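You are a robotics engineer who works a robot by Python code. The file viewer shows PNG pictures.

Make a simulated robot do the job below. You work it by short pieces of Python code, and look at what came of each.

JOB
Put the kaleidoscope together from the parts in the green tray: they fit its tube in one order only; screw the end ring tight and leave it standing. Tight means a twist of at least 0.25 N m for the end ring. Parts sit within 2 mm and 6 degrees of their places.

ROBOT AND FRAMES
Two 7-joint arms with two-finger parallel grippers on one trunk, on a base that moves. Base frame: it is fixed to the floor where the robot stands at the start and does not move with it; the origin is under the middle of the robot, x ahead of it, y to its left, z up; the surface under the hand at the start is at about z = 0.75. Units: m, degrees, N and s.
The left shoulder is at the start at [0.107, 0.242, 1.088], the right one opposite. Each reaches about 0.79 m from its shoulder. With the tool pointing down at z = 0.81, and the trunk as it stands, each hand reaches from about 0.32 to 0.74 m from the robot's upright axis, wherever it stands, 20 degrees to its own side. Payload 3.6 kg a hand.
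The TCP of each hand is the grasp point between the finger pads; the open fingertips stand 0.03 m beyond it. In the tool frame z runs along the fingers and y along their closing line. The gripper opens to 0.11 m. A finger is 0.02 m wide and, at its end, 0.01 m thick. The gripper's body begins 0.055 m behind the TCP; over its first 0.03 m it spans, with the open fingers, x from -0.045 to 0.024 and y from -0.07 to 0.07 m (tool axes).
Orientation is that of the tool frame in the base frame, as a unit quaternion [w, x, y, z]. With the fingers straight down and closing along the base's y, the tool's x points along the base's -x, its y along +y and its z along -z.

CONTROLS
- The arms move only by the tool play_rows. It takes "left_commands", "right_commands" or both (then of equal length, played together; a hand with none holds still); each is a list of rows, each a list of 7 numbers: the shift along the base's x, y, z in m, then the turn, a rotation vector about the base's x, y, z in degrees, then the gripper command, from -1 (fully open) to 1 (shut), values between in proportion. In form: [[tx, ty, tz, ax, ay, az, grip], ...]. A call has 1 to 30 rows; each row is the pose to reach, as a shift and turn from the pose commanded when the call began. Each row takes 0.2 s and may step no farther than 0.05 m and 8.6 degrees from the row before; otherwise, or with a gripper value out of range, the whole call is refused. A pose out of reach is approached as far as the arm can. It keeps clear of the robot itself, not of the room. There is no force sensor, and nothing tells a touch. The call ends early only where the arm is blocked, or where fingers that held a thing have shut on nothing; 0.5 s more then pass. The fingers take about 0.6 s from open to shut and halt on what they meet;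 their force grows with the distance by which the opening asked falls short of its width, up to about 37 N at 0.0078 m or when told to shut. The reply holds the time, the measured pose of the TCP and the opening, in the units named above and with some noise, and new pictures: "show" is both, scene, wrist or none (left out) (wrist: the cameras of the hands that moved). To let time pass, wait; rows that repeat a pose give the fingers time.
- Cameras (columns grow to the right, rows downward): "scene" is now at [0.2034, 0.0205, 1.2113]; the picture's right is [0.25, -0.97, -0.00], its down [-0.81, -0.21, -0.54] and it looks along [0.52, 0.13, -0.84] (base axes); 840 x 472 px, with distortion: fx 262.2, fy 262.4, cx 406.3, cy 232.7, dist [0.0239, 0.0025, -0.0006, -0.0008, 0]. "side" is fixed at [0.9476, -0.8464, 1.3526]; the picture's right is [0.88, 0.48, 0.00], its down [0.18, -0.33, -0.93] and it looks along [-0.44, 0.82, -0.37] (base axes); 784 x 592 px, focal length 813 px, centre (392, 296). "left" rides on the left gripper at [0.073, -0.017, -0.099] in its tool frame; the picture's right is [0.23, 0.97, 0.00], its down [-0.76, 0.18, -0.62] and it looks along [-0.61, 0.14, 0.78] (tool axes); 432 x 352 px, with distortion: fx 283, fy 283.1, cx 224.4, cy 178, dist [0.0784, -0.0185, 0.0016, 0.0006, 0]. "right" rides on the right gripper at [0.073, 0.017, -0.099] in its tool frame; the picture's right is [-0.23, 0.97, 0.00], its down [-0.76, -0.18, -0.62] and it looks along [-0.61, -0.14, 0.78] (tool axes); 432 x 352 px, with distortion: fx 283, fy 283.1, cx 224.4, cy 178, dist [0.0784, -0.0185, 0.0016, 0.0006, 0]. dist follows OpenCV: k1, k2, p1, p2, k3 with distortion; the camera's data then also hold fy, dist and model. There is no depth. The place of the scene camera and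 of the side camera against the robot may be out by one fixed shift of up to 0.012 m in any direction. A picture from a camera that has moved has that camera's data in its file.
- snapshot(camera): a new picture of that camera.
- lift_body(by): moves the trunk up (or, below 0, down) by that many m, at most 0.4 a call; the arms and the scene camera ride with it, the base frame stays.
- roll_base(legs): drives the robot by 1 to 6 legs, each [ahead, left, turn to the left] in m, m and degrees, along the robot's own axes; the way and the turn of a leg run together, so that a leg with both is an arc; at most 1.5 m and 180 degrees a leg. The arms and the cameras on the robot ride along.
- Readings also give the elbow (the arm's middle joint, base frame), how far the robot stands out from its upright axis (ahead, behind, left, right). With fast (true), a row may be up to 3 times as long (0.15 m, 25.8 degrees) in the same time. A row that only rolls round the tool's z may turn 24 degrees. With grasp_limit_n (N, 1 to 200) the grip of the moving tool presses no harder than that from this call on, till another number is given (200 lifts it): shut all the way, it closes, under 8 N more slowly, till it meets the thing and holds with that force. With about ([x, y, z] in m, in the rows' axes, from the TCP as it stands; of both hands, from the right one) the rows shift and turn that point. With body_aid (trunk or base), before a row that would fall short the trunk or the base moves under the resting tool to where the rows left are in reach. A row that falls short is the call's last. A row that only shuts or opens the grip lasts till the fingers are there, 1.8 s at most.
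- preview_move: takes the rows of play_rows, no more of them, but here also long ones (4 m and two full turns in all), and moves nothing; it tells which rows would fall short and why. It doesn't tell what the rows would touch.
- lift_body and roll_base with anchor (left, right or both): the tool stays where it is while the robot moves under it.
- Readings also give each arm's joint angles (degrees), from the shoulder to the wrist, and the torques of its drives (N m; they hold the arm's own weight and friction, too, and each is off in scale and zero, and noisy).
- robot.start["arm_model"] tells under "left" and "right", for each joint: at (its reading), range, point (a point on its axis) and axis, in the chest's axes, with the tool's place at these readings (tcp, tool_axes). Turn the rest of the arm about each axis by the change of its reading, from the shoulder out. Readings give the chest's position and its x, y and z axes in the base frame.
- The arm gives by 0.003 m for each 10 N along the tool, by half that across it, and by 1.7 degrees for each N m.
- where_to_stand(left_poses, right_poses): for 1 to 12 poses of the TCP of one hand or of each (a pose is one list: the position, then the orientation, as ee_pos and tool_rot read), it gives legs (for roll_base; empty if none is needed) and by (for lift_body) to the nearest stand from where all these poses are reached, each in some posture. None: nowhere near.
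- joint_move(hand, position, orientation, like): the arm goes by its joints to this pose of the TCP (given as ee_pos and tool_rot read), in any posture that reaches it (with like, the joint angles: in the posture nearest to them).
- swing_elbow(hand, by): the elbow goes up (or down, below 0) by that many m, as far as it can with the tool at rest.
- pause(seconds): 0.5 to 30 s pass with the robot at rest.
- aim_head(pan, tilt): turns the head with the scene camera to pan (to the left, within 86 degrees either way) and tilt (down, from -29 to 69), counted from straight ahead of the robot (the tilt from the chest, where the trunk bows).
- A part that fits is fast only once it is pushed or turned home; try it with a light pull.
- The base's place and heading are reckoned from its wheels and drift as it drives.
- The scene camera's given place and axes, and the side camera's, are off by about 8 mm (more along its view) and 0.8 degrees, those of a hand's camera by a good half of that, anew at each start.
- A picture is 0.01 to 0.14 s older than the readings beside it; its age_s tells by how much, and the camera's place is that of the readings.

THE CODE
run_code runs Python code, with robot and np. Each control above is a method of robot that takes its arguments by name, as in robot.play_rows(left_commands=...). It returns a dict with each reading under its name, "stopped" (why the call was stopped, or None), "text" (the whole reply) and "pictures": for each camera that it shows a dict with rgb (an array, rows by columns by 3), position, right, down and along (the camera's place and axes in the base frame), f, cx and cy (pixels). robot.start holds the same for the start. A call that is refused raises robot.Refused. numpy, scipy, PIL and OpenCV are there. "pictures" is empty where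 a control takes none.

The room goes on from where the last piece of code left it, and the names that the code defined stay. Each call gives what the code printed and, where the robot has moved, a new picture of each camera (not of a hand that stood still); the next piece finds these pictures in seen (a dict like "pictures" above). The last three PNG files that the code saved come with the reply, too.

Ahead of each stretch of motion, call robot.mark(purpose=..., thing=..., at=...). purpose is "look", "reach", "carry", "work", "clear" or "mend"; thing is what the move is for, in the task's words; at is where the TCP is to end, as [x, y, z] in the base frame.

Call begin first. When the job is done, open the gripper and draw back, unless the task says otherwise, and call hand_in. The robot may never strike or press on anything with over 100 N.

Request:
begin()

```text
The code runs in /workdir/runs/start0.
t: 0.0
left_ee_pos: [0.5099, 0.2611, 1.122]
left_tool_rot: [0.001, -0.001, 1.0, 0.0]
left_opening: 0.11
left_joint angles: [145.9, 44.7, -108.3, 91.9, 163.9, -126.3, 90.0]
left_joint torques: [13.9, -4.91, 5.88, -3.02, -0.17, 0.24, 0.02]
left_elbow: [0.2919, 0.4413, 1.2428]
right_ee_pos: [0.397, -0.1087, 1.1069]
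right_tool_rot: [-0.001, 0.0, 1.0, 0.0]
right_opening: 0.1102
right_joint angles: [139.4, 32.9, -89.5, 112.9, -94.9, 118.5, -138.0]
right_joint torques: [12.1, 0.11, 4.78, -2.23, -0.03, 0.19, 0.15]
right_elbow: [0.3342, -0.3865, 1.2493]
trunk travel left (down, up): [-0.206, 0.557]
robot x, y, heading: [0.0021, -0.0028, 0.4]
stands out: [0.561, 0.272, 0.516, 0.445]
chest position: [0.0884, 0.0003, 1.0936]
chest axes: [[0.9696, 0.0, -0.2446], [0.0, 1.0, -0.0001], [0.2446, 0.0001, 0.9696]]
head pan, tilt: [14.4, 57.2]
at 0 s; pictures: scene, right, left, side
```

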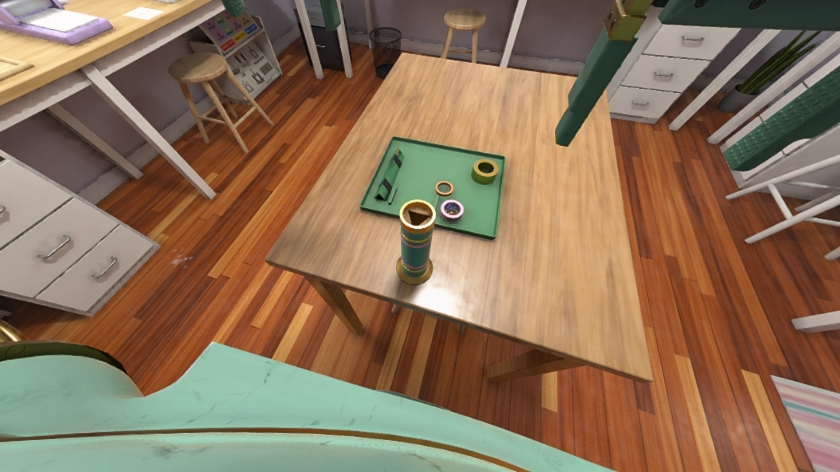

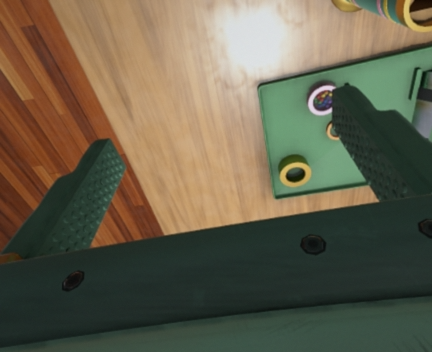

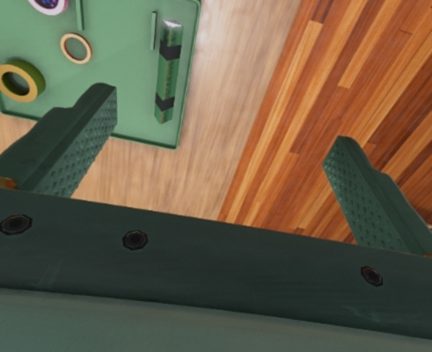

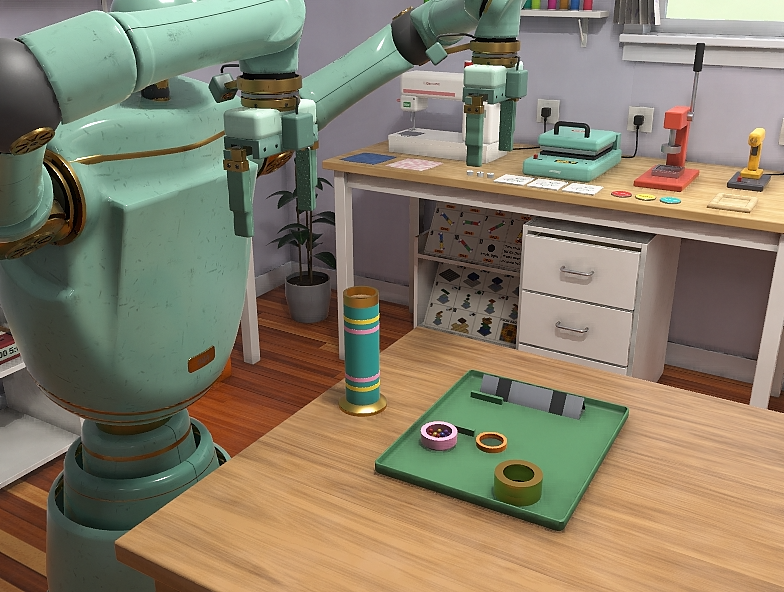

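```python
from PIL import Image
import cv2, json
print(robot.start.keys())
P=robot.start['pictures']
for k,v in P.items():
    print(k,{a:(b if a!='rgb' else b.shape) for a,b in v.items()})
print(robot.start['arm_model'])
def crop(pic,box,s,name):
    im=Image.fromarray(np.asarray(pic['rgb']).astype(np.uint8)).crop(box)
    im=im.resize((im.width*s,im.height*s),Image.BICUBIC); im.save(name)
crop(P['side'],(320,270,650,550),4,'a.png')
crop(P['scene'],(345,125,520,295),7,'b.png')
crop(P['left'],(0,0,220,170),5,'c.png')
```

```text
dict_keys(['stopped', 'text', 't', 'left_ee_pos', 'left_tool_rot', 'left_opening', 'left_joint angles', 'left_joint torques', 'left_elbow', 'right_ee_pos', 'right_tool_rot', 'right_opening', 'right_joint angles', 'right_joint torques', 'right_elbow', 'trunk travel left (down, up)', 'robot x, y, heading', 'stands out', 'chest position', 'chest axes', 'head pan, tilt', 'pictures', 'arm_model'])
scene {'position': array([0.2034, 0.0205, 1.2113]), 'right': array([ 2.484e-01, -9.687e-01, -1.000e-04]), 'down': array([-0.8142, -0.2088, -0.5417]), 'along': array([ 0.5247,  0.1346, -0.8406]), 'f': 262.2, 'cx': 406.3, 'cy': 232.7, 'fy': 262.4, 'dist': array([ 0.0239,  0.0025, -0.0006, -0.0008,  0.    ]), 'model': 'radial', 'age_s': 0.085, 'rgb': (472, 840, 3)}
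right {'position': array([ 0.3252, -0.0908,  1.205 ]), 'right': array([ 0.2257,  0.9742, -0.0011]), 'down': array([ 0.7628, -0.1759,  0.6222]), 'along': array([ 0.606 , -0.1413, -0.7828]), 'f': 283.0, 'cx': 224.4, 'cy': 178.0, 'fy': 283.1, 'dist': array([ 0.0784, -0.0185,  0.0016,  0.0006,  0.    ]), 'model': 'radial', 'age_s': 0.102, 'rgb': (352, 432, 3)}
left {'position': array([0.4357, 0.2455, 1.2213]), 'right': array([-2.296e-01,  9.733e-01, -8.000e-04]), 'down': array([0.7615, 0.1802, 0.6226]), 'along': array([ 0.6061,  0.1423, -0.7826]), 'f': 283.0, 'cx': 224.4, 'cy': 178.0, 'fy': 283.1, 'dist': array([ 0.0784, -0.0185,  0.0016,  0.0006,  0.    ]), 'model': 'radial', 'age_s': 0.112, 'rgb': (352, 432, 3)}
side {'position': array([ 0.9476, -0.8464,  1.3526]), 'right': array([0.8792, 0.4765, 0.    ]), 'down': array([ 0.1776, -0.3278, -0.9279]), 'along': array([-0.4421,  0.8158, -0.3728]), 'f': 813.3, 'cx': 392.0, 'cy': 296.0, 'age_s': 0.109, 'rgb': (592, 784, 3)}
{'left': {'at': [145.88, 44.75, -108.34, 91.85, 163.86, -126.29, 89.96], 'range': [[-66.0, 170.0], [-23.0, 147.0], [-147.0, 147.0], [2.0, 144.0], [-164.0, 164.0], [-164.0, 164.0], [-172.0, 172.0]], 'point': [[0.0193, 0.1736, 0.0002], [0.0193, 0.2416, 0.0002], [0.0565, 0.3075, 0.0552], [0.162, 0.4416, 0.1947], [0.2315, 0.3973, 0.2452], [0.3533, 0.2609, 0.3152], [0.3668, 0.2609, 0.2619]], 'axis': [[0.0, -1.0, -0.0001], [-0.8282, 0.0, 0.5604], [-0.398, -0.7039, -0.5883], [0.662, 0.2236, -0.7154], [-0.6219, 0.6966, -0.3578], [-0.9624, -0.0016, 0.2717], [-0.2461, 0.0001, 0.9692]], 'slides': [False, False, False, False, False, False, False], 'tcp': [0.4, 0.2609, 0.1311], 'tool_axes': [[-0.9692, -0.0012, -0.2461], [-0.0012, 1.0, -0.0004], [0.2461, -0.0001, -0.9692]]}, 'right': {'at': [139.44, 32.92, -89.47, 112.87,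 -94.91, 118.53, -138.03], 'range': [[-66.0, 170.0], [-23.0, 147.0], [-147.0, 147.0], [2.0, 144.0], [-164.0, 164.0], [-164.0, 164.0], [-172.0, 172.0]], 'point': [[0.0193, -0.1737, 0.0001], [0.0193, -0.2418, 0.0001], [0.0703, -0.2926, 0.0599], [0.1995, -0.3869, 0.2114], [0.228, -0.3012, 0.2461], [0.2489, -0.1084, 0.2731], [0.2623, -0.1084, 0.2198]], 'axis': [[0.0, -1.0, -0.0001], [0.7602, 0.0, -0.6497], [0.5454, -0.5435, 0.6381], [-0.7634, -0.0078, 0.6459], [0.1068, 0.9846, 0.1382], [-0.4395, 0.6436, -0.6265], [0.2443, 0.0, -0.9697]], 'slides': [False, False, False, False, False, False, False], 'tcp': [0.2953, -0.1084, 0.0889], 'tool_axes': [[-0.9697, -0.0004, -0.2443], [-0.0003, 1.0, -0.0001], [0.2443, 0.0, -0.9697]]}}
at 0 s; pictures: a.png, b.png, c.png
```

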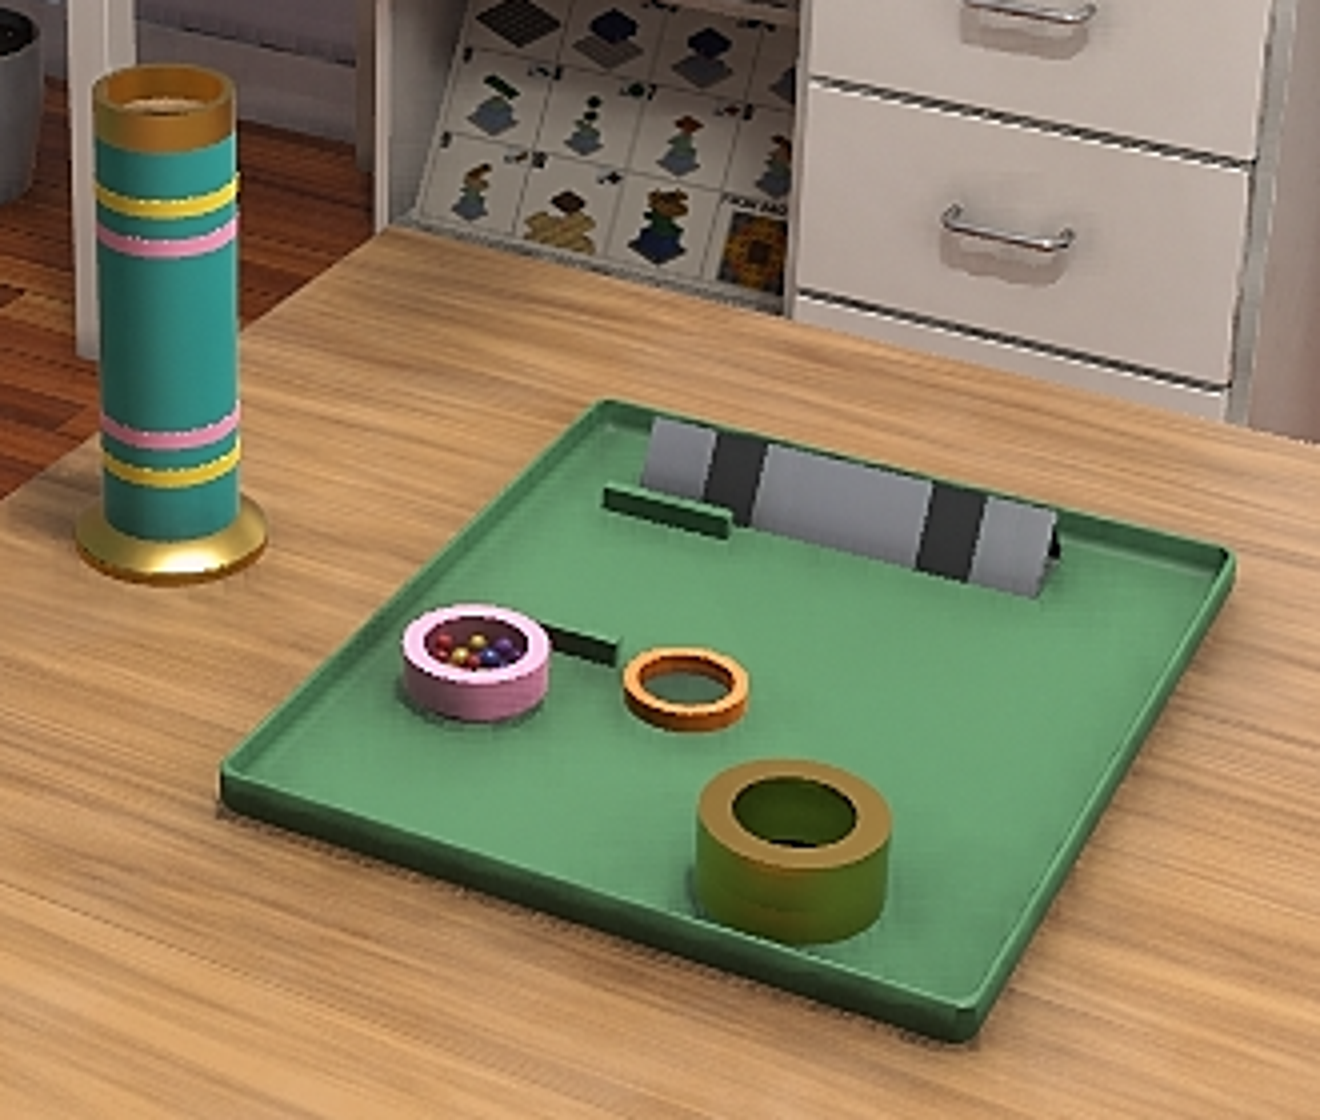

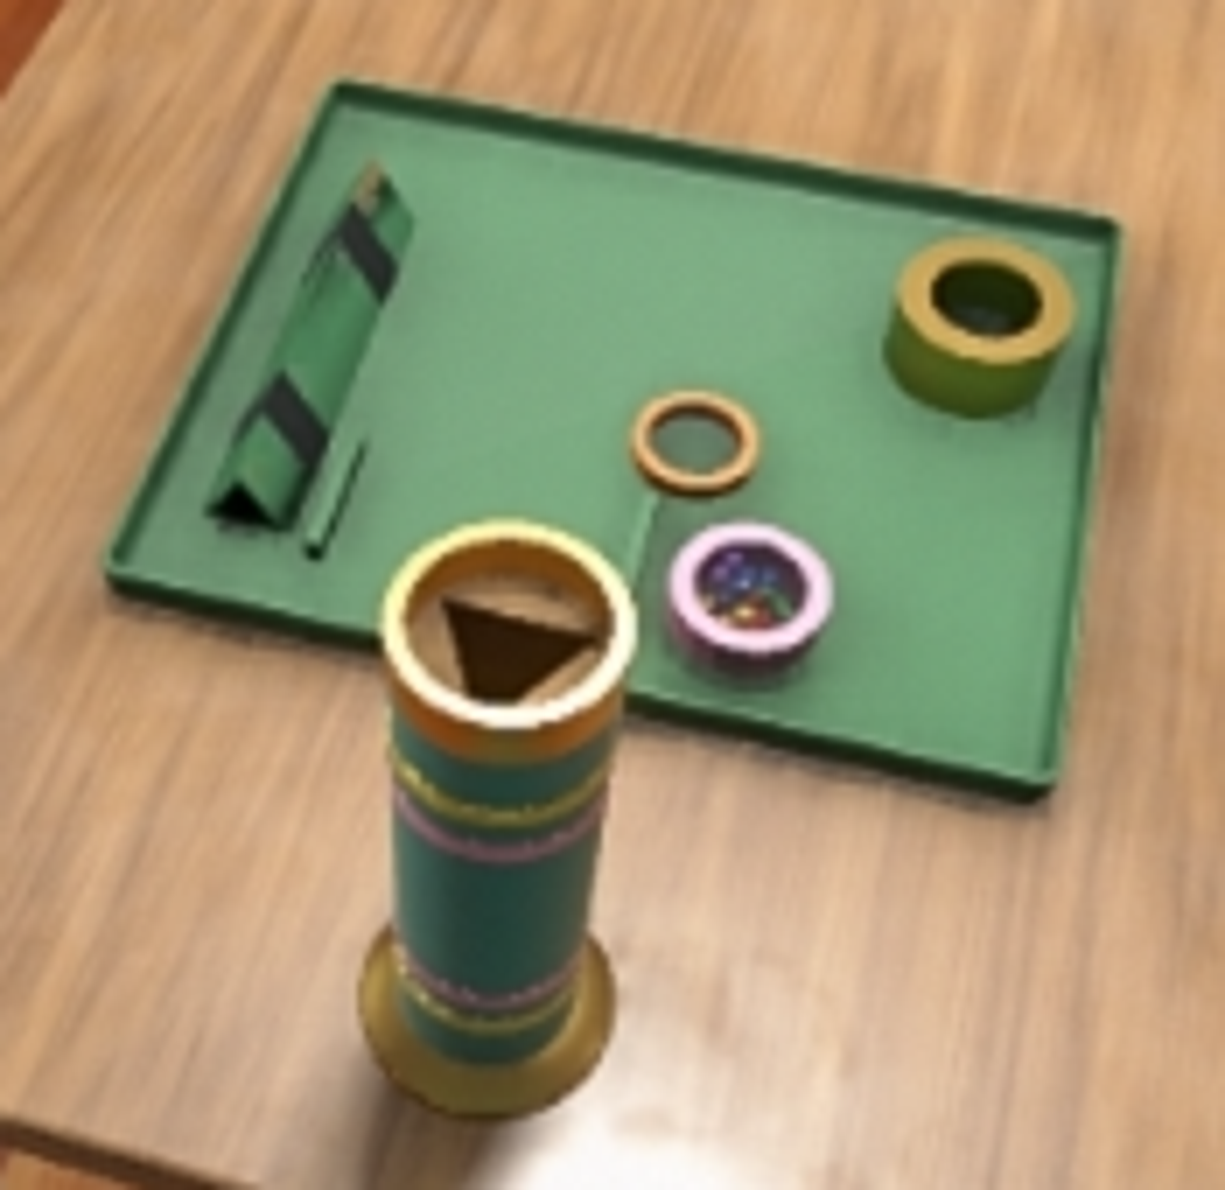

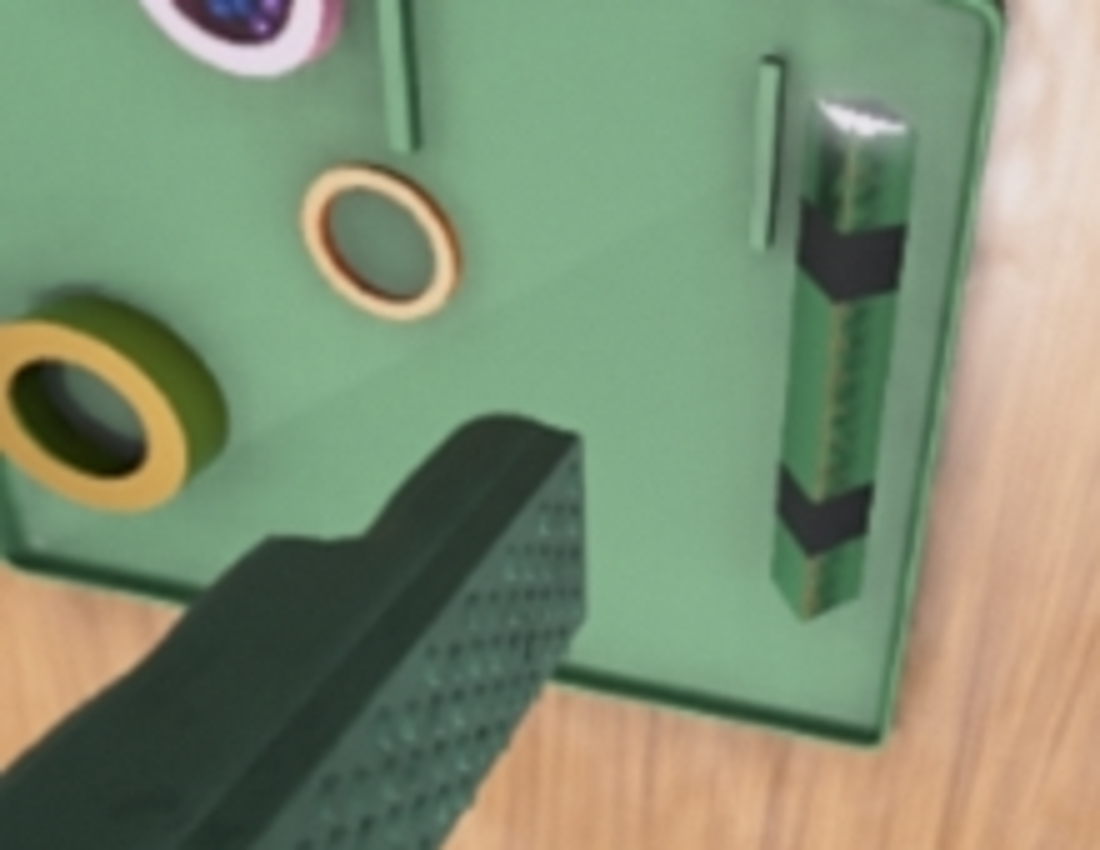

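```python
from scipy.spatial.transform import Rotation as Rot
from scipy.optimize import least_squares
def avg(cam,n=6):
    ps=[robot.snapshot(camera=cam)['pictures'][cam] for i in range(n)]
    p=dict(ps[-1]); p['rgb']=np.mean([q['rgb'].astype(float) for q in ps],0)
    for k in ('position','right','down','along'): p[k]=np.mean([q[k] for q in ps],0)
    return p
def Kof(p): return np.array([[p['f'],0,p['cx']],[0,p.get('fy',p['f']),p['cy']],[0,0,1.]])
def Dof(p): return np.array(p.get('dist',np.zeros(5)),float)
def Rof(p):
    R=np.array([p['right'],p['down'],p['along']],float); u,s,vt=np.linalg.svd(R); return u@vt
def proj(p,X):
    X=np.atleast_2d(np.array(X,float)); Xc=(X-p['position'])@Rof(p).T
    return cv2.projectPoints(Xc,np.zeros(3),np.zeros(3),Kof(p),Dof(p))[0][:,0]
def ray(p,uv):
    xy=cv2.undistortPoints(np.array(uv,float).reshape(-1,1,2),Kof(p),Dof(p))[:,0]
    d=np.c_[xy,np.ones(len(xy))]@Rof(p); return d/np.linalg.norm(d,axis=1)[:,None]
def onz(p,uv,z):
    d=ray(p,uv); t=(z-p['position'][2])/d[:,2]; return p['position']+d*t[:,None]
def tri(obs):
    A=np.zeros((3,3));b=np.zeros(3)
    for p,uv in obs:
        d=ray(p,uv)[0];M=np.eye(3)-np.outer(d,d);A+=M;b+=M@p['position']
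    X=np.linalg.solve(A,b); return X,[np.round(proj(p,X)[0]-np.array(uv),1) for p,uv in obs]
def crop(pic,box,s,name,pts=None,gam=1,grid=False):
    a=(np.clip(np.asarray(pic['rgb'],float)/255,0,1)**gam*255).astype(np.uint8)
    im=Image.fromarray(a).crop(box)
    im=np.array(im.resize((im.width*s,im.height*s),Image.BICUBIC))
    if pts is not None:
        for q in np.atleast_2d(pts):
            cv2.circle(im,(int(round((q[0]-box[0]+.5)*s-.5)),int(round((q[1]-box[1]+.5)*s-.5))),1,(255,0,0),-1)
    Image.fromarray(im).save(name)
def un(box,s,pts): return (np.array(pts,float)+.5)/s-.5+np.array(box[:2])
np.set_printoptions(precision=4,suppress=True,linewidth=150)
S0={c:avg(c) for c in ('scene','side','left','right')}
print(robot.snapshot(camera='scene')['text'])
crop(S0['scene'],(390,190,445,290),12,'a.png')
crop(S0['right'],(240,0,432,210),5,'b.png')
crop(S0['side'],(330,275,400,425),8,'c.png')
```

```text
taken
at 0 s; pictures: a.png, b.png, c.png
```

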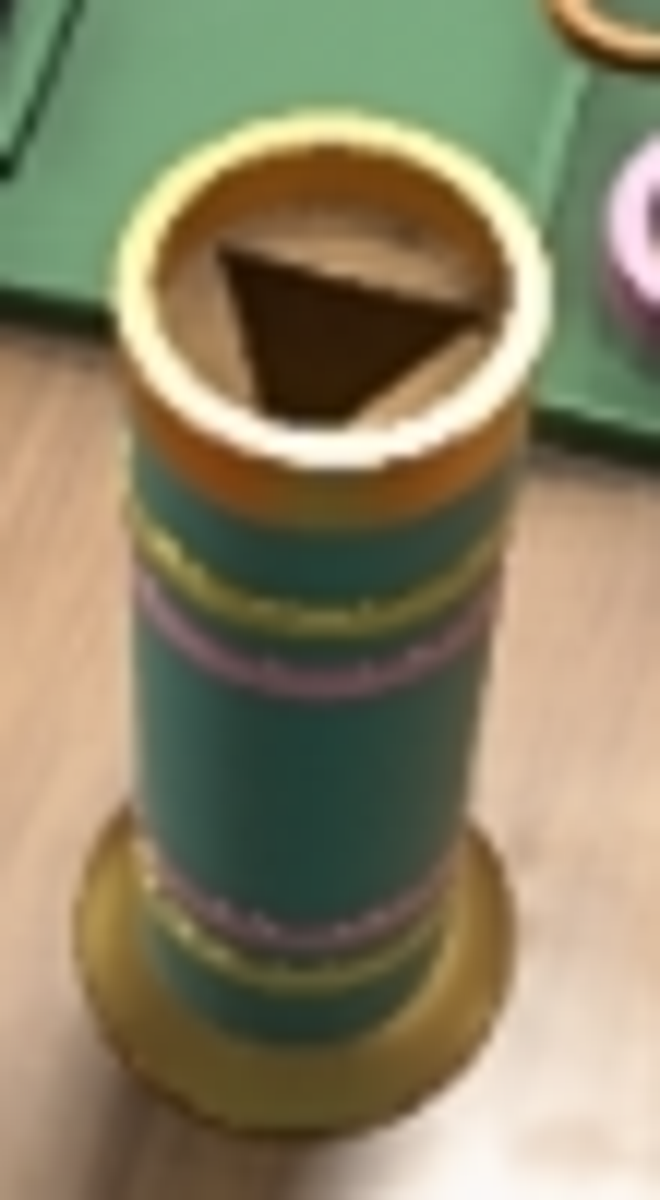

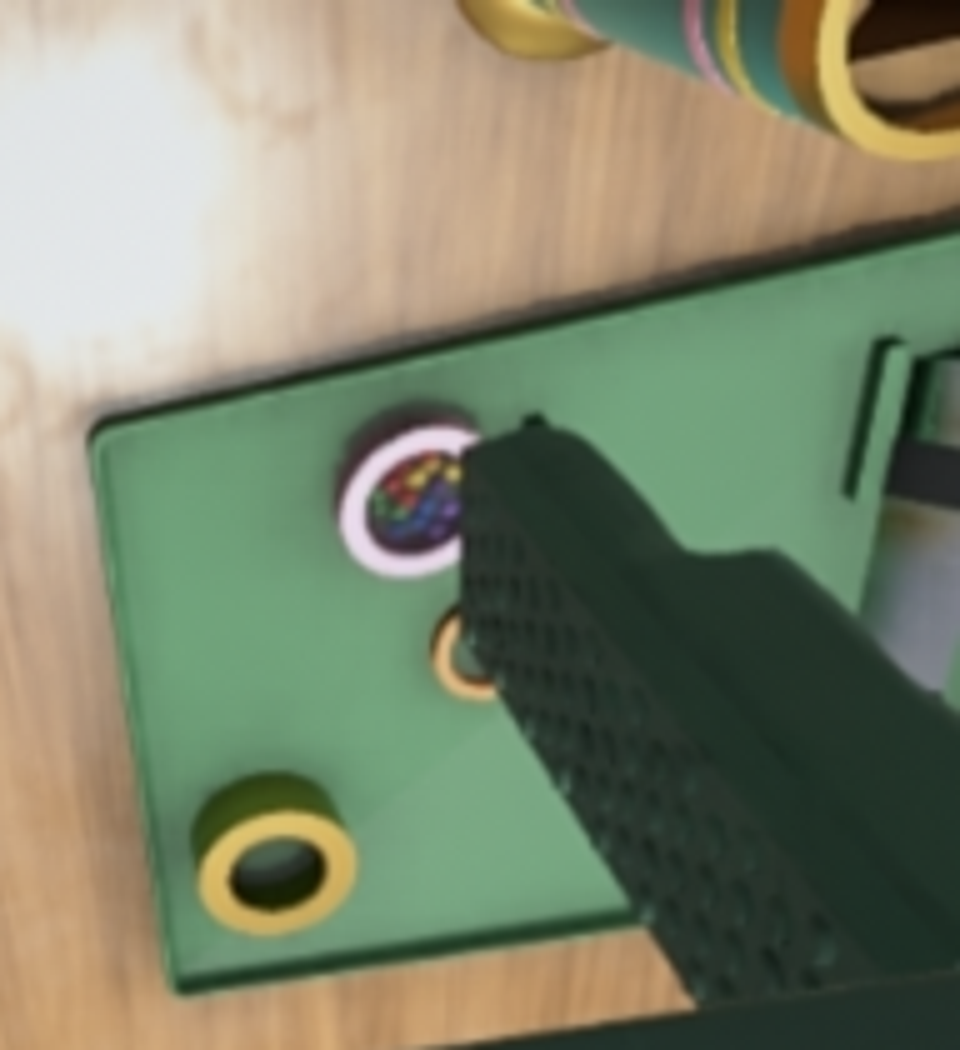

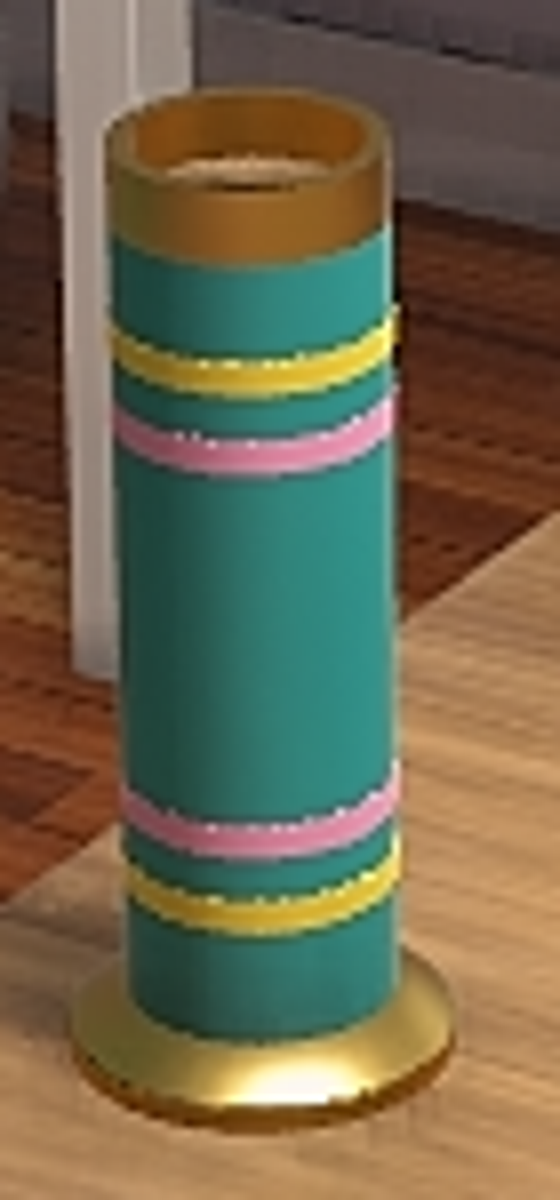

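```python
f_sc=lambda x,y: un((345,125),7,[x,y]); f_si=lambda x,y: un((320,270),4,[x,y]); f_l=lambda x,y: un((0,0),5,[x,y]); f_r=lambda x,y: un((240,0),5,[x,y])
F={'tFL':dict(scene=f_sc(338,82),side=f_si(1234,550),left=f_l(882,745)),
'tFR':dict(scene=f_sc(1122,220),side=f_si(970,1012),left=f_l(5,565),right=f_r(178,995)),
'tNR':dict(scene=f_sc(1052,785),side=f_si(222,772),right=f_r(95,437)),
'tNL':dict(scene=f_sc(106,568),side=f_si(604,400),left=f_l(1000,10)),
'end':dict(scene=f_sc(986,300),side=f_si(794,812),left=f_l(78,417),right=f_r(277,873)),
'or':dict(scene=f_sc(696,438),side=f_si(686,680),left=f_l(378,243)),
'pink':dict(scene=f_sc(751,587),side=f_si(476,644),right=f_r(418,502)),
'tube':dict(scene=f_sc(511,622),side=f_si(164,90)),
'pF':dict(scene=f_sc(374,162),side=f_si(1055,510),left=f_l(808,620)),
'pN':dict(scene=f_sc(238,483),side=f_si(654,420),left=f_l(860,135)),
}
for k,v in F.items():
    print(k,*tri([(S0[c],uv) for c,uv in v.items()]))
def corr(p,x):
    q=dict(p); R=Rof(p); q['position']=p['position']+x[:3]@R
    R2=Rot.from_rotvec(x[3:6]).as_matrix()@R; q['right'],q['down'],q['along']=R2; return q
cams=['scene','side','left','right']
sig={'scene':[.006,.006,.009]+[np.radians(.6)]*3,'side':[.006,.006,.009]+[np.radians(.6)]*3,'left':[.003]*3+[np.radians(.3)]*3,'right':[.003]*3+[np.radians(.3)]*3}
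def res(x):
    r=[];C={c:corr(S0[c],x[6*i:6*i+6]) for i,c in enumerate(cams)}
    for i,c in enumerate(cams): r+=list(x[6*i:6*i+6]/sig[c])
    for j,(k,v) in enumerate(F.items()):
        for c,uv in v.items(): r+=list((proj(C[c],x[24+3*j:27+3*j])[0]-uv)/(0.8 if k[0]=='t' and k!='tube' else .4))
    return np.array(r)
x0=np.r_[np.zeros(24),np.concatenate([tri([(S0[c],uv) for c,uv in v.items()])[0] for v in F.values()])]
s=least_squares(res,x0,x_scale=.001);print(s.cost)
print(s.x[:24].reshape(4,6))
for j,k in enumerate(F): print(k,s.x[24+3*j:27+3*j])
CX={c:s.x[6*i:6*i+6] for i,c in enumerate(cams)}
C0={c:corr(S0[c],CX[c]) for c in cams}
```

```text
tFL [0.7547 0.2124 0.7657] [array([-5.2,  1.8]), array([-2.9,  2.6]), array([-6.3,  5.1])]
tFR [ 0.7497 -0.0802  0.7632] [array([-4. ,  3.2]), array([-3.5,  0.7]), array([-4. ,  4.2]), array([-0.5,  1.6])]
tNR [ 0.5058 -0.0786  0.7692] [array([-1.6,  3.1]), array([-0.8, -1.4]), array([-0.4,  4.9])]
tNL [0.5103 0.2153 0.7694] [array([-6.3,  2.9]), array([-1.3, -0.1]), array([-9. ,  7.7])]
end [ 0.6789 -0.0356  0.7808] [array([-4. ,  3.2]), array([-3.3,  1. ]), array([-4.9,  4.3]), array([0.2, 1.8])]
or [0.6124 0.0474 0.7636] [array([-4.4,  3.1]), array([-1.9,  0.2]), array([-6.2,  5.8])]
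pink [0.5483 0.0161 0.7774] [array([-2.2,  2.7]), array([-2.1, -0.8]), array([-1.1,  5.7])]
tube [0.4081 0.0577 0.9358] [array([0. , 0.1]), array([ 0.1, -0. ])]
pF [0.6972 0.182  0.7819] [array([-5.6,  1.7]), array([-2.5,  2.4]), array([-6.9,  4.9])]
pN [0.5442 0.183  0.7821] [array([-6.3,  2.2]), array([-1.4,  0.9]), array([-8.7,  5.9])]
12.60414139392849
[[-0.0078  0.0088 -0.0209  0.0132  0.0145  0.006 ]
 [-0.0002  0.0002  0.0036  0.0076  0.0003 -0.0051]
 [-0.0026  0.0019  0.0021  0.0051 -0.0002  0.0028]
 [ 0.0006  0.0002  0.0002 -0.0009  0.0004 -0.0021]]
tFL [0.7558 0.2207 0.754 ]
tFR [ 0.752  -0.0793  0.7553]
tNR [ 0.5033 -0.0759  0.7558]
tNL [0.5074 0.2235 0.7538]
end [ 0.681  -0.0342  0.7726]
or [0.6124 0.0505 0.7522]
pink [0.547  0.0223 0.7626]
tube [0.4009 0.0684 0.9213]
pF [0.6978 0.1895 0.7706]
pN [0.5428 0.1903 0.7685]
at 0 s; pictures: none, as the robot has not moved
```

```python
def Rq(q): return Rot.from_quat([q[1],q[2],q[3],q[0]])
def qR(R): q=R.as_quat(); return [q[3],q[0],q[1],q[2]]
def tips(r,h):
    p=np.array(r[h+'_ee_pos']);R=Rq(r[h+'_tool_rot']);o=r[h+'_opening']/2
    return np.array([p+R.apply([x,sg*(o+t),.03]) for sg in(-1,1) for t in (0,.01) for x in(-.01,.01)])
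r0=robot.start
T=np.r_[tips(r0,'left'),tips(r0,'right')]
crop(C0['side'],(210,90,335,250),7,'a.png',proj(C0['side'],T),gam=.7)
crop(C0['side'],(450,60,540,180),9,'b.png',proj(C0['side'],T),gam=.7)
crop(C0['scene'],(530,0,840,200),4,'c.png',proj(C0['scene'],T),gam=.7)
print(robot.snapshot(camera='scene').keys())
```

```text
dict_keys(['stopped', 'text', 'taken', 'pictures'])
at 0 s; pictures: a.png, b.png, c.png
```

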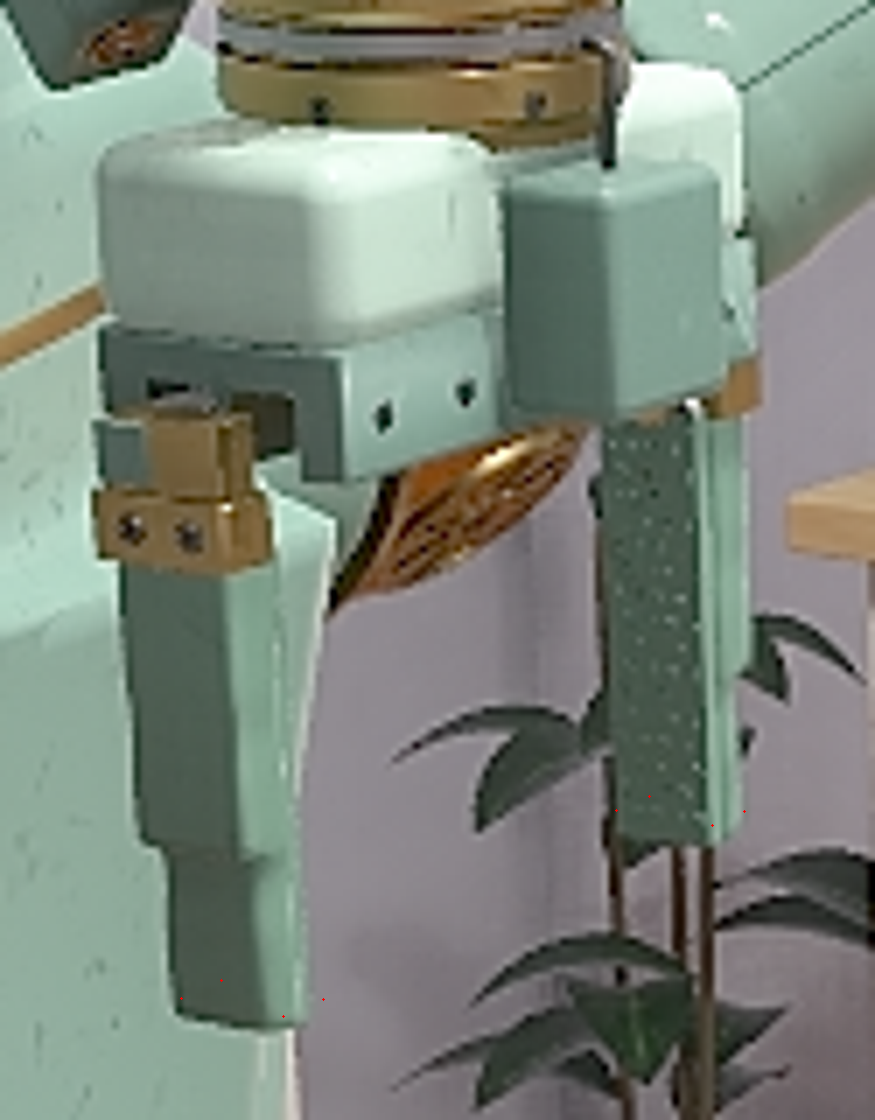

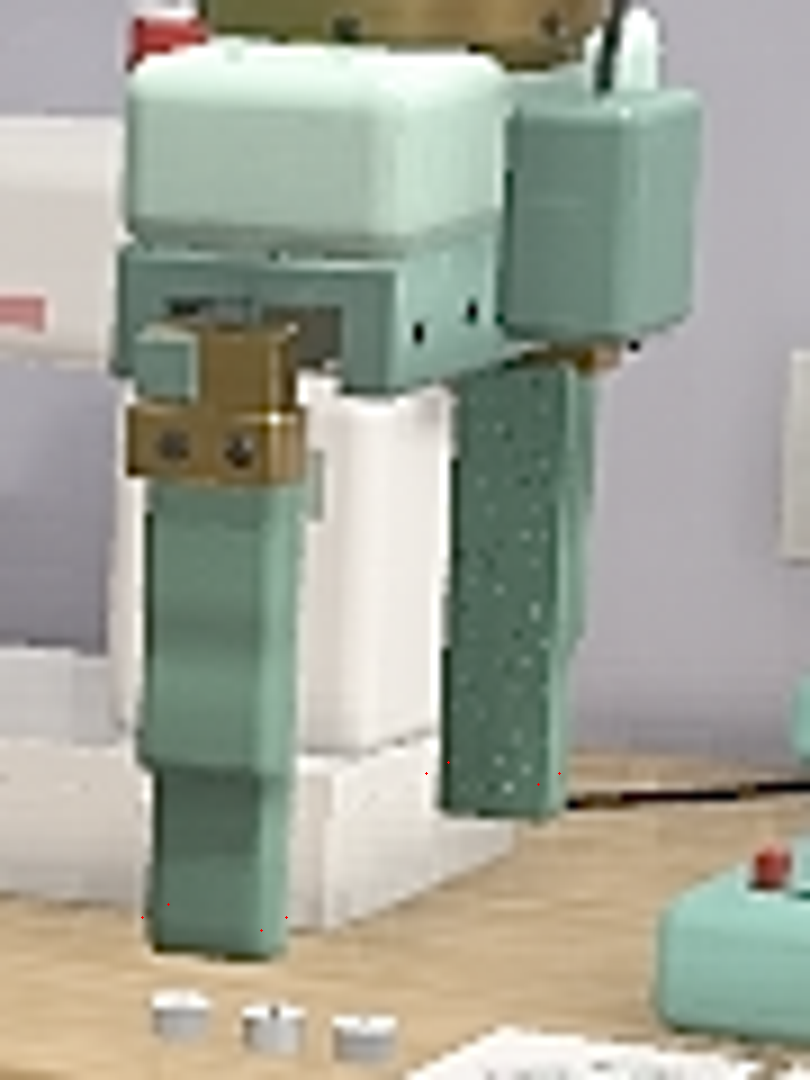

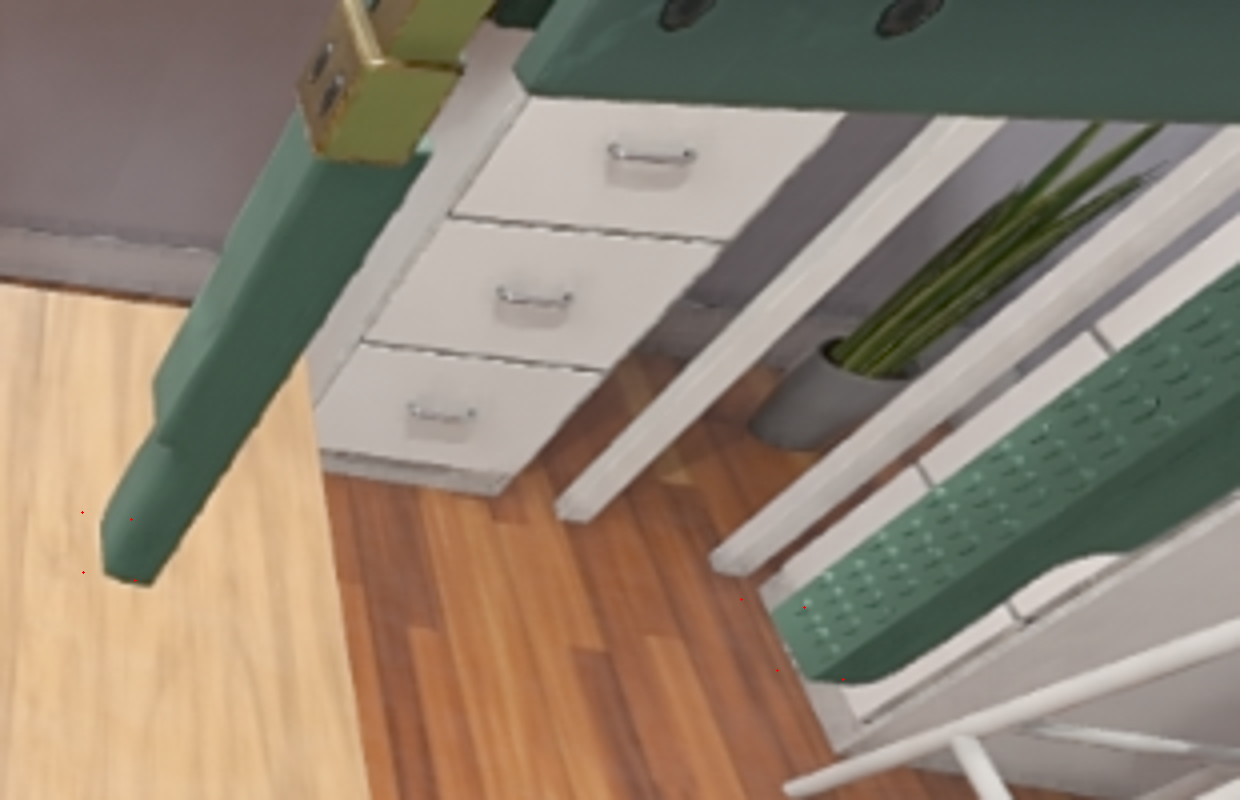

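```python
crop(S0['left'],(0,50,432,270),3,'a.png',proj(S0['left'],tips(r0,'left')),gam=.6)
crop(S0['right'],(0,50,432,270),3,'b.png',proj(S0['right'],tips(r0,'right')),gam=.6)
crop(S0['scene'],(368,143,412,210),16,'c.png',gam=.8)
```

```text
at 0 s; pictures: a.png, b.png, c.png
```

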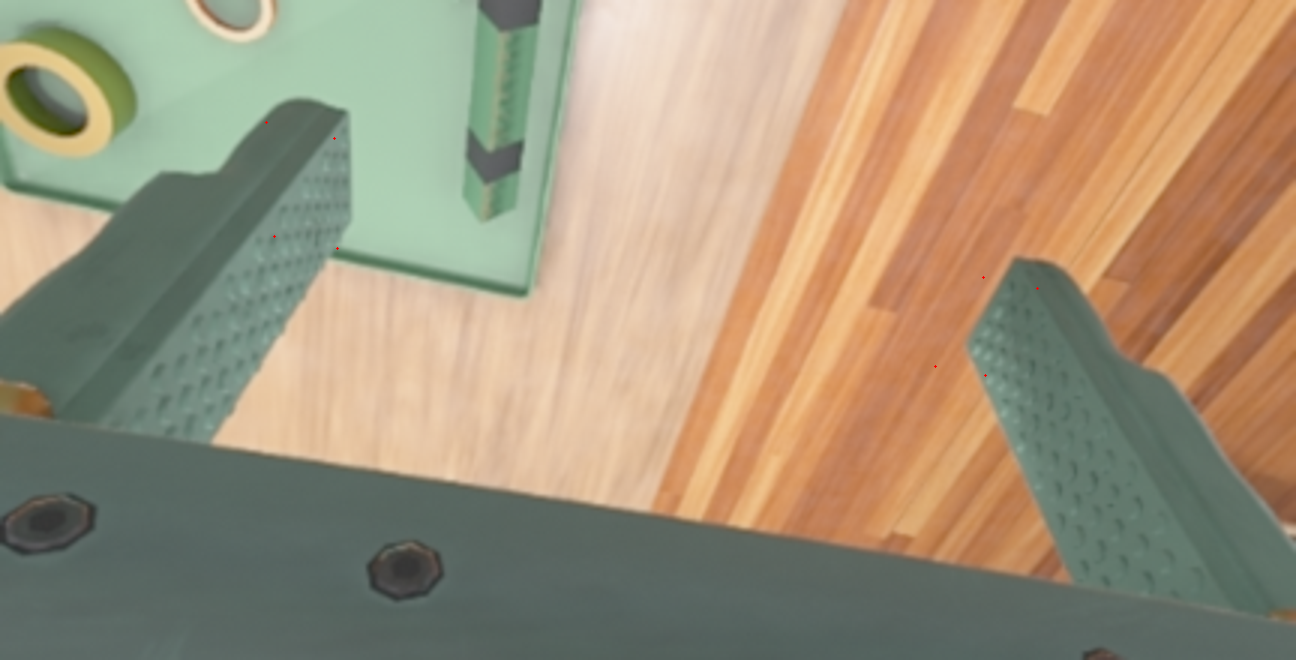

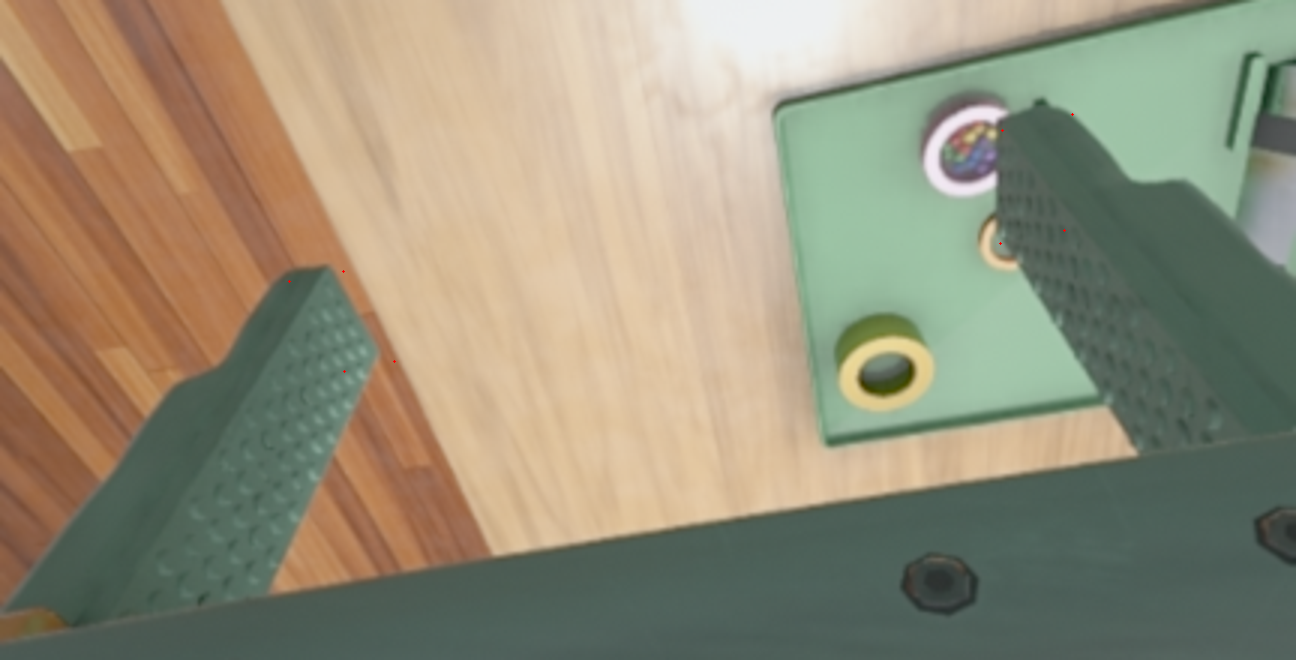

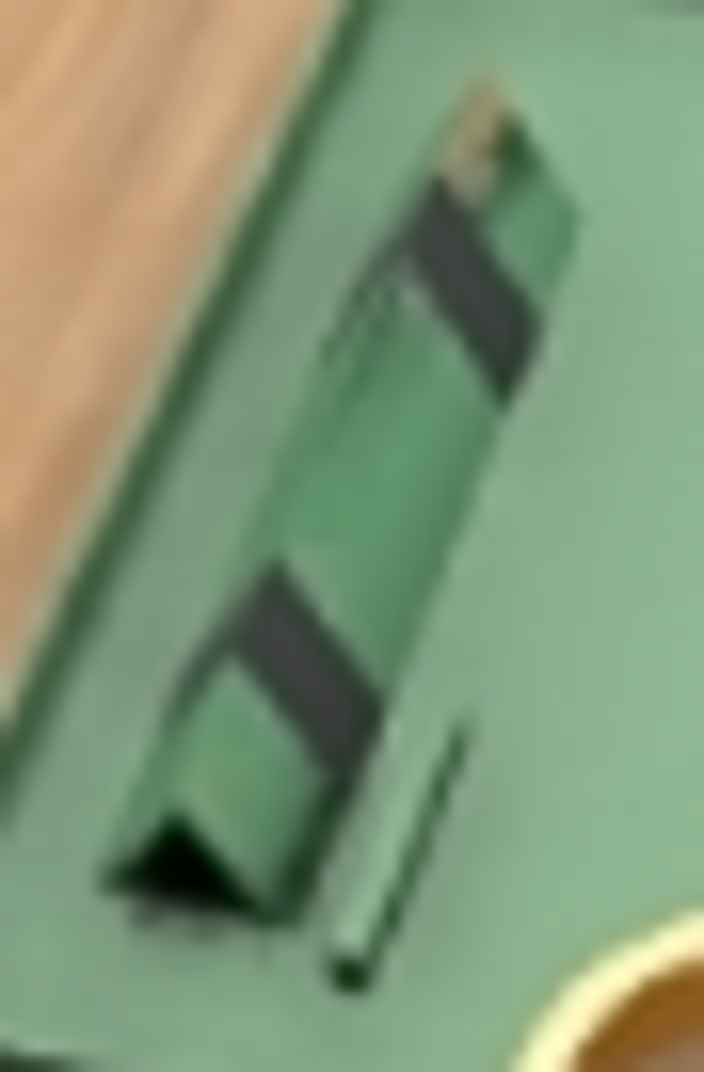

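```python
g=lambda x,y: un((0,50),3,[x,y]); g1=lambda x,y: un((210,90),7,[x,y]); g2=lambda x,y: un((450,60),9,[x,y]); g3=lambda x,y: un((530,0),4,[x,y])
# cam, hand, sx, sy, uv
TP=[('left','left',1,-1,g(347,111)),('left','left',-1,-1,g(352,220)),('left','left',1,1,g(1016,257)),('left','left',-1,1,g(967,346)),
('right','right',1,-1,g(329,265)),('right','right',-1,-1,g(379,353)),('right','right',1,1,g(999,118)),('right','right',-1,1,g(997,228)),
('side','right',1,1,g1(620,834)),('side','right',-1,1,g1(712,846)),('side','left',1,1,g2(442,808)),('side','left',-1,1,g2(547,820)),('side','left',-1,-1,g2(291,953)),
('scene','right',-1,-1,g3(771,613)),('scene','right',1,-1,g3(810,680)),('scene','right',1,1,g3(151,586))]
f_p=lambda x,y: un((368,143),16,[x,y])
F['pF']['scene']=f_p(490,72);F['pN']['scene']=f_p(178,805)
F['pFr']=dict(scene=f_p(584,212),side=f_si(1037,598),left=f_l(770,577))
F['railA']=dict(side=f_si(732,512),left=f_l(760,248))
F['railB']=dict(side=f_si(605,484),left=f_l(770,66),right=f_r(897,347),scene=f_p(347,958))
F['railC']=dict(side=f_si(620,640),left=f_l(402,152),scene=f_sc(650,495))
F['t1']=dict(side=f_si(718,431),left=f_l(848,232),scene=f_p(233,655))
F['t2']=dict(side=f_si(768,443),left=f_l(840,303),scene=f_p(277,555))
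F['t3']=dict(side=f_si(934,481),left=f_l(820,503),scene=f_p(410,252))
F['t4']=dict(side=f_si(987,494),left=f_l(815,557),scene=f_p(446,172))
HP={'left':(np.array([.5095,.2611,1.122]),Rq([0,0,1,0])),'right':(np.array(r0['right_ee_pos']),Rq([0,0,1,0]))}
def res(x):
    r=[];C={c:corr(S0[c],x[6*i:6*i+6]) for i,c in enumerate(cams)}
    for i,c in enumerate(cams): r+=list(x[6*i:6*i+6]/sig[c])
    for j,(k,v) in enumerate(F.items()):
        for c,uv in v.items(): r+=list((proj(C[c],x[27+3*j:30+3*j])[0]-uv)/(0.8 if k in('tFL','tFR','tNL','tNR') else .4))
    fw,fo,fl=x[24:27]; r+=[fw/.001,fo/.001,fl/.002]
    for c,h,sx,sy,uv in TP:
        X=HP[h][0]+HP[h][1].apply([sx*(.01+fw),sy*(.055+fo),.03+fl]); r+=list((proj(C[c],X)[0]-uv)/.6)
    return np.array(r)
x0=np.r_[np.zeros(27),np.concatenate([tri([(C0[c],uv) for c,uv in v.items()])[0] for v in F.values()])]
s=least_squares(res,x0,x_scale=.001);print(s.cost)
print(s.x[:24].reshape(4,6),s.x[24:27]); print(s.fun[-2*len(TP):].round(1))
cov=np.linalg.inv(s.jac.T@s.jac);sd=np.sqrt(np.diag(cov))
for j,k in enumerate(F): print(k,s.x[27+3*j:30+3*j],sd[27+3*j:30+3*j])
CX={c:s.x[6*i:6*i+6] for i,c in enumerate(cams)}
C0={c:corr(S0[c],CX[c]) for c in cams}
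```

```text
27.634485291307794
[[-0.0123  0.0081 -0.0178  0.0085  0.0083  0.0085]
 [-0.0014  0.0005  0.0122  0.0022 -0.0005 -0.002 ]
 [-0.0038  0.0021  0.0017  0.007   0.001   0.001 ]
 [ 0.0006  0.0018  0.0005 -0.0017 -0.0054 -0.0046]] [-0.0004  0.001   0.0003]
[ 1.1 -0.2 -0.9  0.3  0.2  0.4 -0.4 -0.4  0.  -0.2 -0.1 -0.2 -0.2  0.3  0.1  0.2  0.2 -0.3  0.4  0.3 -0.5 -0.2  0.1 -0.4 -0.4 -0.2  0.4 -0.4 -0.4
  0.5 -0.2  0.1]
tFL [0.7522 0.2199 0.7625] [0.0015 0.0016 0.0023]
tFR [ 0.7488 -0.0766  0.7622] [0.0016 0.0013 0.0022]
tNR [ 0.5026 -0.0731  0.7625] [0.0013 0.0011 0.0021]
tNL [0.5068 0.2227 0.7623] [0.0012 0.0012 0.0023]
end [ 0.6783 -0.0318  0.7794] [0.0012 0.001  0.002 ]
or [0.6105 0.0521 0.7597] [0.0012 0.0009 0.0019]
pink [0.5456 0.0239 0.7697] [0.0011 0.0008 0.0019]
tube [0.3997 0.0707 0.9264] [0.0008 0.0009 0.0017]
pF [0.6949 0.189  0.7791] [0.0012 0.0011 0.002 ]
pN [0.5418 0.1899 0.777 ] [0.001  0.0009 0.0019]
pFr [0.6959 0.1718 0.7528] [0.0013 0.0011 0.002 ]
railA [0.5833 0.1627 0.762 ] [0.0011 0.001  0.002 ]
railB [0.5344 0.1625 0.7613] [0.0011 0.0009 0.0019]
railC [0.5822 0.0622 0.7614] [0.0011 0.0009 0.0019]
t1 [0.5672 0.1895 0.7791] [0.0011 0.0009 0.0019]
t2 [0.5871 0.1892 0.7792] [0.0011 0.0009 0.0019]
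t3 [0.6508 0.1889 0.7798] [0.0011 0.001  0.002 ]
t4 [0.6703 0.189  0.7793] [0.0012 0.001  0.002 ]
at 0 s; pictures: none, as the robot has not moved
```

```python
from scipy.ndimage import map_coordinates, gaussian_filter1d
def edge(p,uv,n,w=1.5,step=.1):
    ts=np.arange(-w-.5,w+.5+1e-9,step); out=[];st=[]
    img=np.asarray(p['rgb'],float)
    pts=uv[:,None,:]+ts[None,:,None]*n[:,None,:]
    prof=np.stack([map_coordinates(img[...,c],[pts[...,1],pts[...,0]],order=3,mode='nearest') for c in range(3)],-1)
    d=gaussian_filter1d(prof,3,axis=1,order=1,mode='nearest')/step
    gm=np.sqrt((d@np.array([.3,.59,.11]))**2+.15*(d**2).sum(-1))
    gm[:,np.abs(ts)>w]=0
    i=gm.argmax(1); ok=np.abs(ts[i])<w-step*1.5
    H,W=img.shape[:2]; ok&=(uv[:,0]>2)&(uv[:,0]<W-3)&(uv[:,1]>2)&(uv[:,1]<H-3)
    return uv+ts[i][:,None]*n, gm.max(1)*ok
def circ(c,r,a=None):
    a=np.radians(np.arange(0,360,6) if a is None else np.array(a,float)); return np.array(c)+r*np.c_[np.cos(a),np.sin(a),0*a]
def circ_edges(p,c,r,a=None,w=1.5,thr=6):
    a=np.arange(0,360,6.) if a is None else np.array(a,float)
    uv=proj(p,circ(c,r,a));t=proj(p,circ(c,r,a+.5))-uv;n=np.c_[t[:,1],-t[:,0]];n/=np.linalg.norm(n,axis=1)[:,None]
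    e,s=edge(p,uv,n,w);k=s>thr;return a[k],e[k],n[k]
def fitc(p,c,r,a=None,ws=(2.5,1.5,1),fixr=False):
    x=np.array([c[0],c[1],r])
    for w in ws:
        aa,e,n=circ_edges(p,[x[0],x[1],c[2]],x[2],a,w)
        s=least_squares(lambda x:np.r_[((proj(p,circ([x[0],x[1],c[2]],x[2],aa))-e)*n).sum(1),(x[2]-r)*(1e6 if fixr else 0)],x,loss='soft_l1',f_scale=.2,x_scale=.001);x=s.x
    return x,len(aa),round(float(np.median(np.abs(s.fun))),2)
for nm,c,rs,cs in [('tube',[.3997,.0707,.9264],[.024,.0195],['scene','side']),('or',[.6105,.0521,.7597],[.0195,.015],['scene','side','left']),('pink',[.5456,.0239,.7697],[.023,.016],['scene','side']),('end',[.6783,-.0318,.7794],[.028,.017],['scene','side','right','left'])]:
    for r in rs:
        for cam in cs: print(nm,r,cam,*fitc(C0[cam],c,r,ws=(1.5,1,1)))
ft=lambda x,y: un((390,190),12,[x,y])
for z in (.912,.915):
    V=onz(C0['scene'],[ft(215,240),ft(505,318),ft(262,415),ft(350,418)],z);print(V,np.linalg.norm(V[0]-V[1]))
    for i,j in((0,1),(0,2),(1,3)): d=V[j]-V[i];print(np.degrees(np.arctan2(d[1],d[0])))
crop(C0['side'],(410,410,555,515),9,'a.png',gam=.8)
crop(C0['scene'],(428,152,505,230),14,'b.png',gam=.8)
crop(C0['side'],(465,365,600,425),10,'c.png',gam=.8)
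```

```text
tube 0.024 scene [0.3998 0.0712 0.0253] 60 0.09
tube 0.024 side [0.3989 0.0718 0.0251] 51 0.11
tube 0.0195 scene [0.4    0.0713 0.0209] 59 0.1
tube 0.0195 side [0.3991 0.072  0.0205] 52 0.11
or 0.0195 scene [0.6078 0.0519 0.0184] 55 0.19
or 0.0195 side [0.6104 0.0521 0.0208] 60 0.1
or 0.0195 left [0.6111 0.0521 0.0207] 60 0.09
or 0.015 scene [0.6106 0.0532 0.016 ] 60 0.01
or 0.015 side [0.6104 0.052  0.0161] 60 0.1
or 0.015 left [0.6111 0.052  0.0161] 60 0.08
pink 0.023 scene [0.5463 0.0248 0.0248] 60 0.09
pink 0.023 side [0.5452 0.0251 0.0248] 60 0.1
pink 0.016 scene [0.5463 0.0248 0.0175] 59 0.08
pink 0.016 side [0.5451 0.0251 0.0175] 60 0.1
end 0.028 scene [ 0.6792 -0.0308  0.0291] 58 0.1
end 0.028 side [ 0.6785 -0.0316  0.0289] 58 0.09
end 0.028 right [ 0.6793 -0.0322  0.0293] 60 0.09
end 0.028 left [ 0.6793 -0.032   0.0292] 42 0.09
end 0.017 scene [ 0.6792 -0.0309  0.0184] 60 0.09
end 0.017 side [ 0.6784 -0.0314  0.0187] 60 0.1
end 0.017 right [ 0.679  -0.0321  0.0181] 60 0.0
end 0.017 left [ 0.6791 -0.0317  0.0183] 55 0.09
[[0.4131 0.0888 0.912 ]
 [0.4107 0.0518 0.912 ]
 [0.3894 0.0767 0.912 ]
 [0.3917 0.0665 0.912 ]] 0.037131657184383715
-93.67646570511013
-152.97751073497741
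142.33866598501203
[[0.4109 0.0882 0.915 ]
 [0.4086 0.0515 0.915 ]
 [0.3874 0.0763 0.915 ]
 [0.3897 0.0661 0.915 ]] 0.0367722187168999
-93.67646570511019
-152.9775107349774
142.33866598501191
at 0 s; pictures: a.png, b.png, c.png
```

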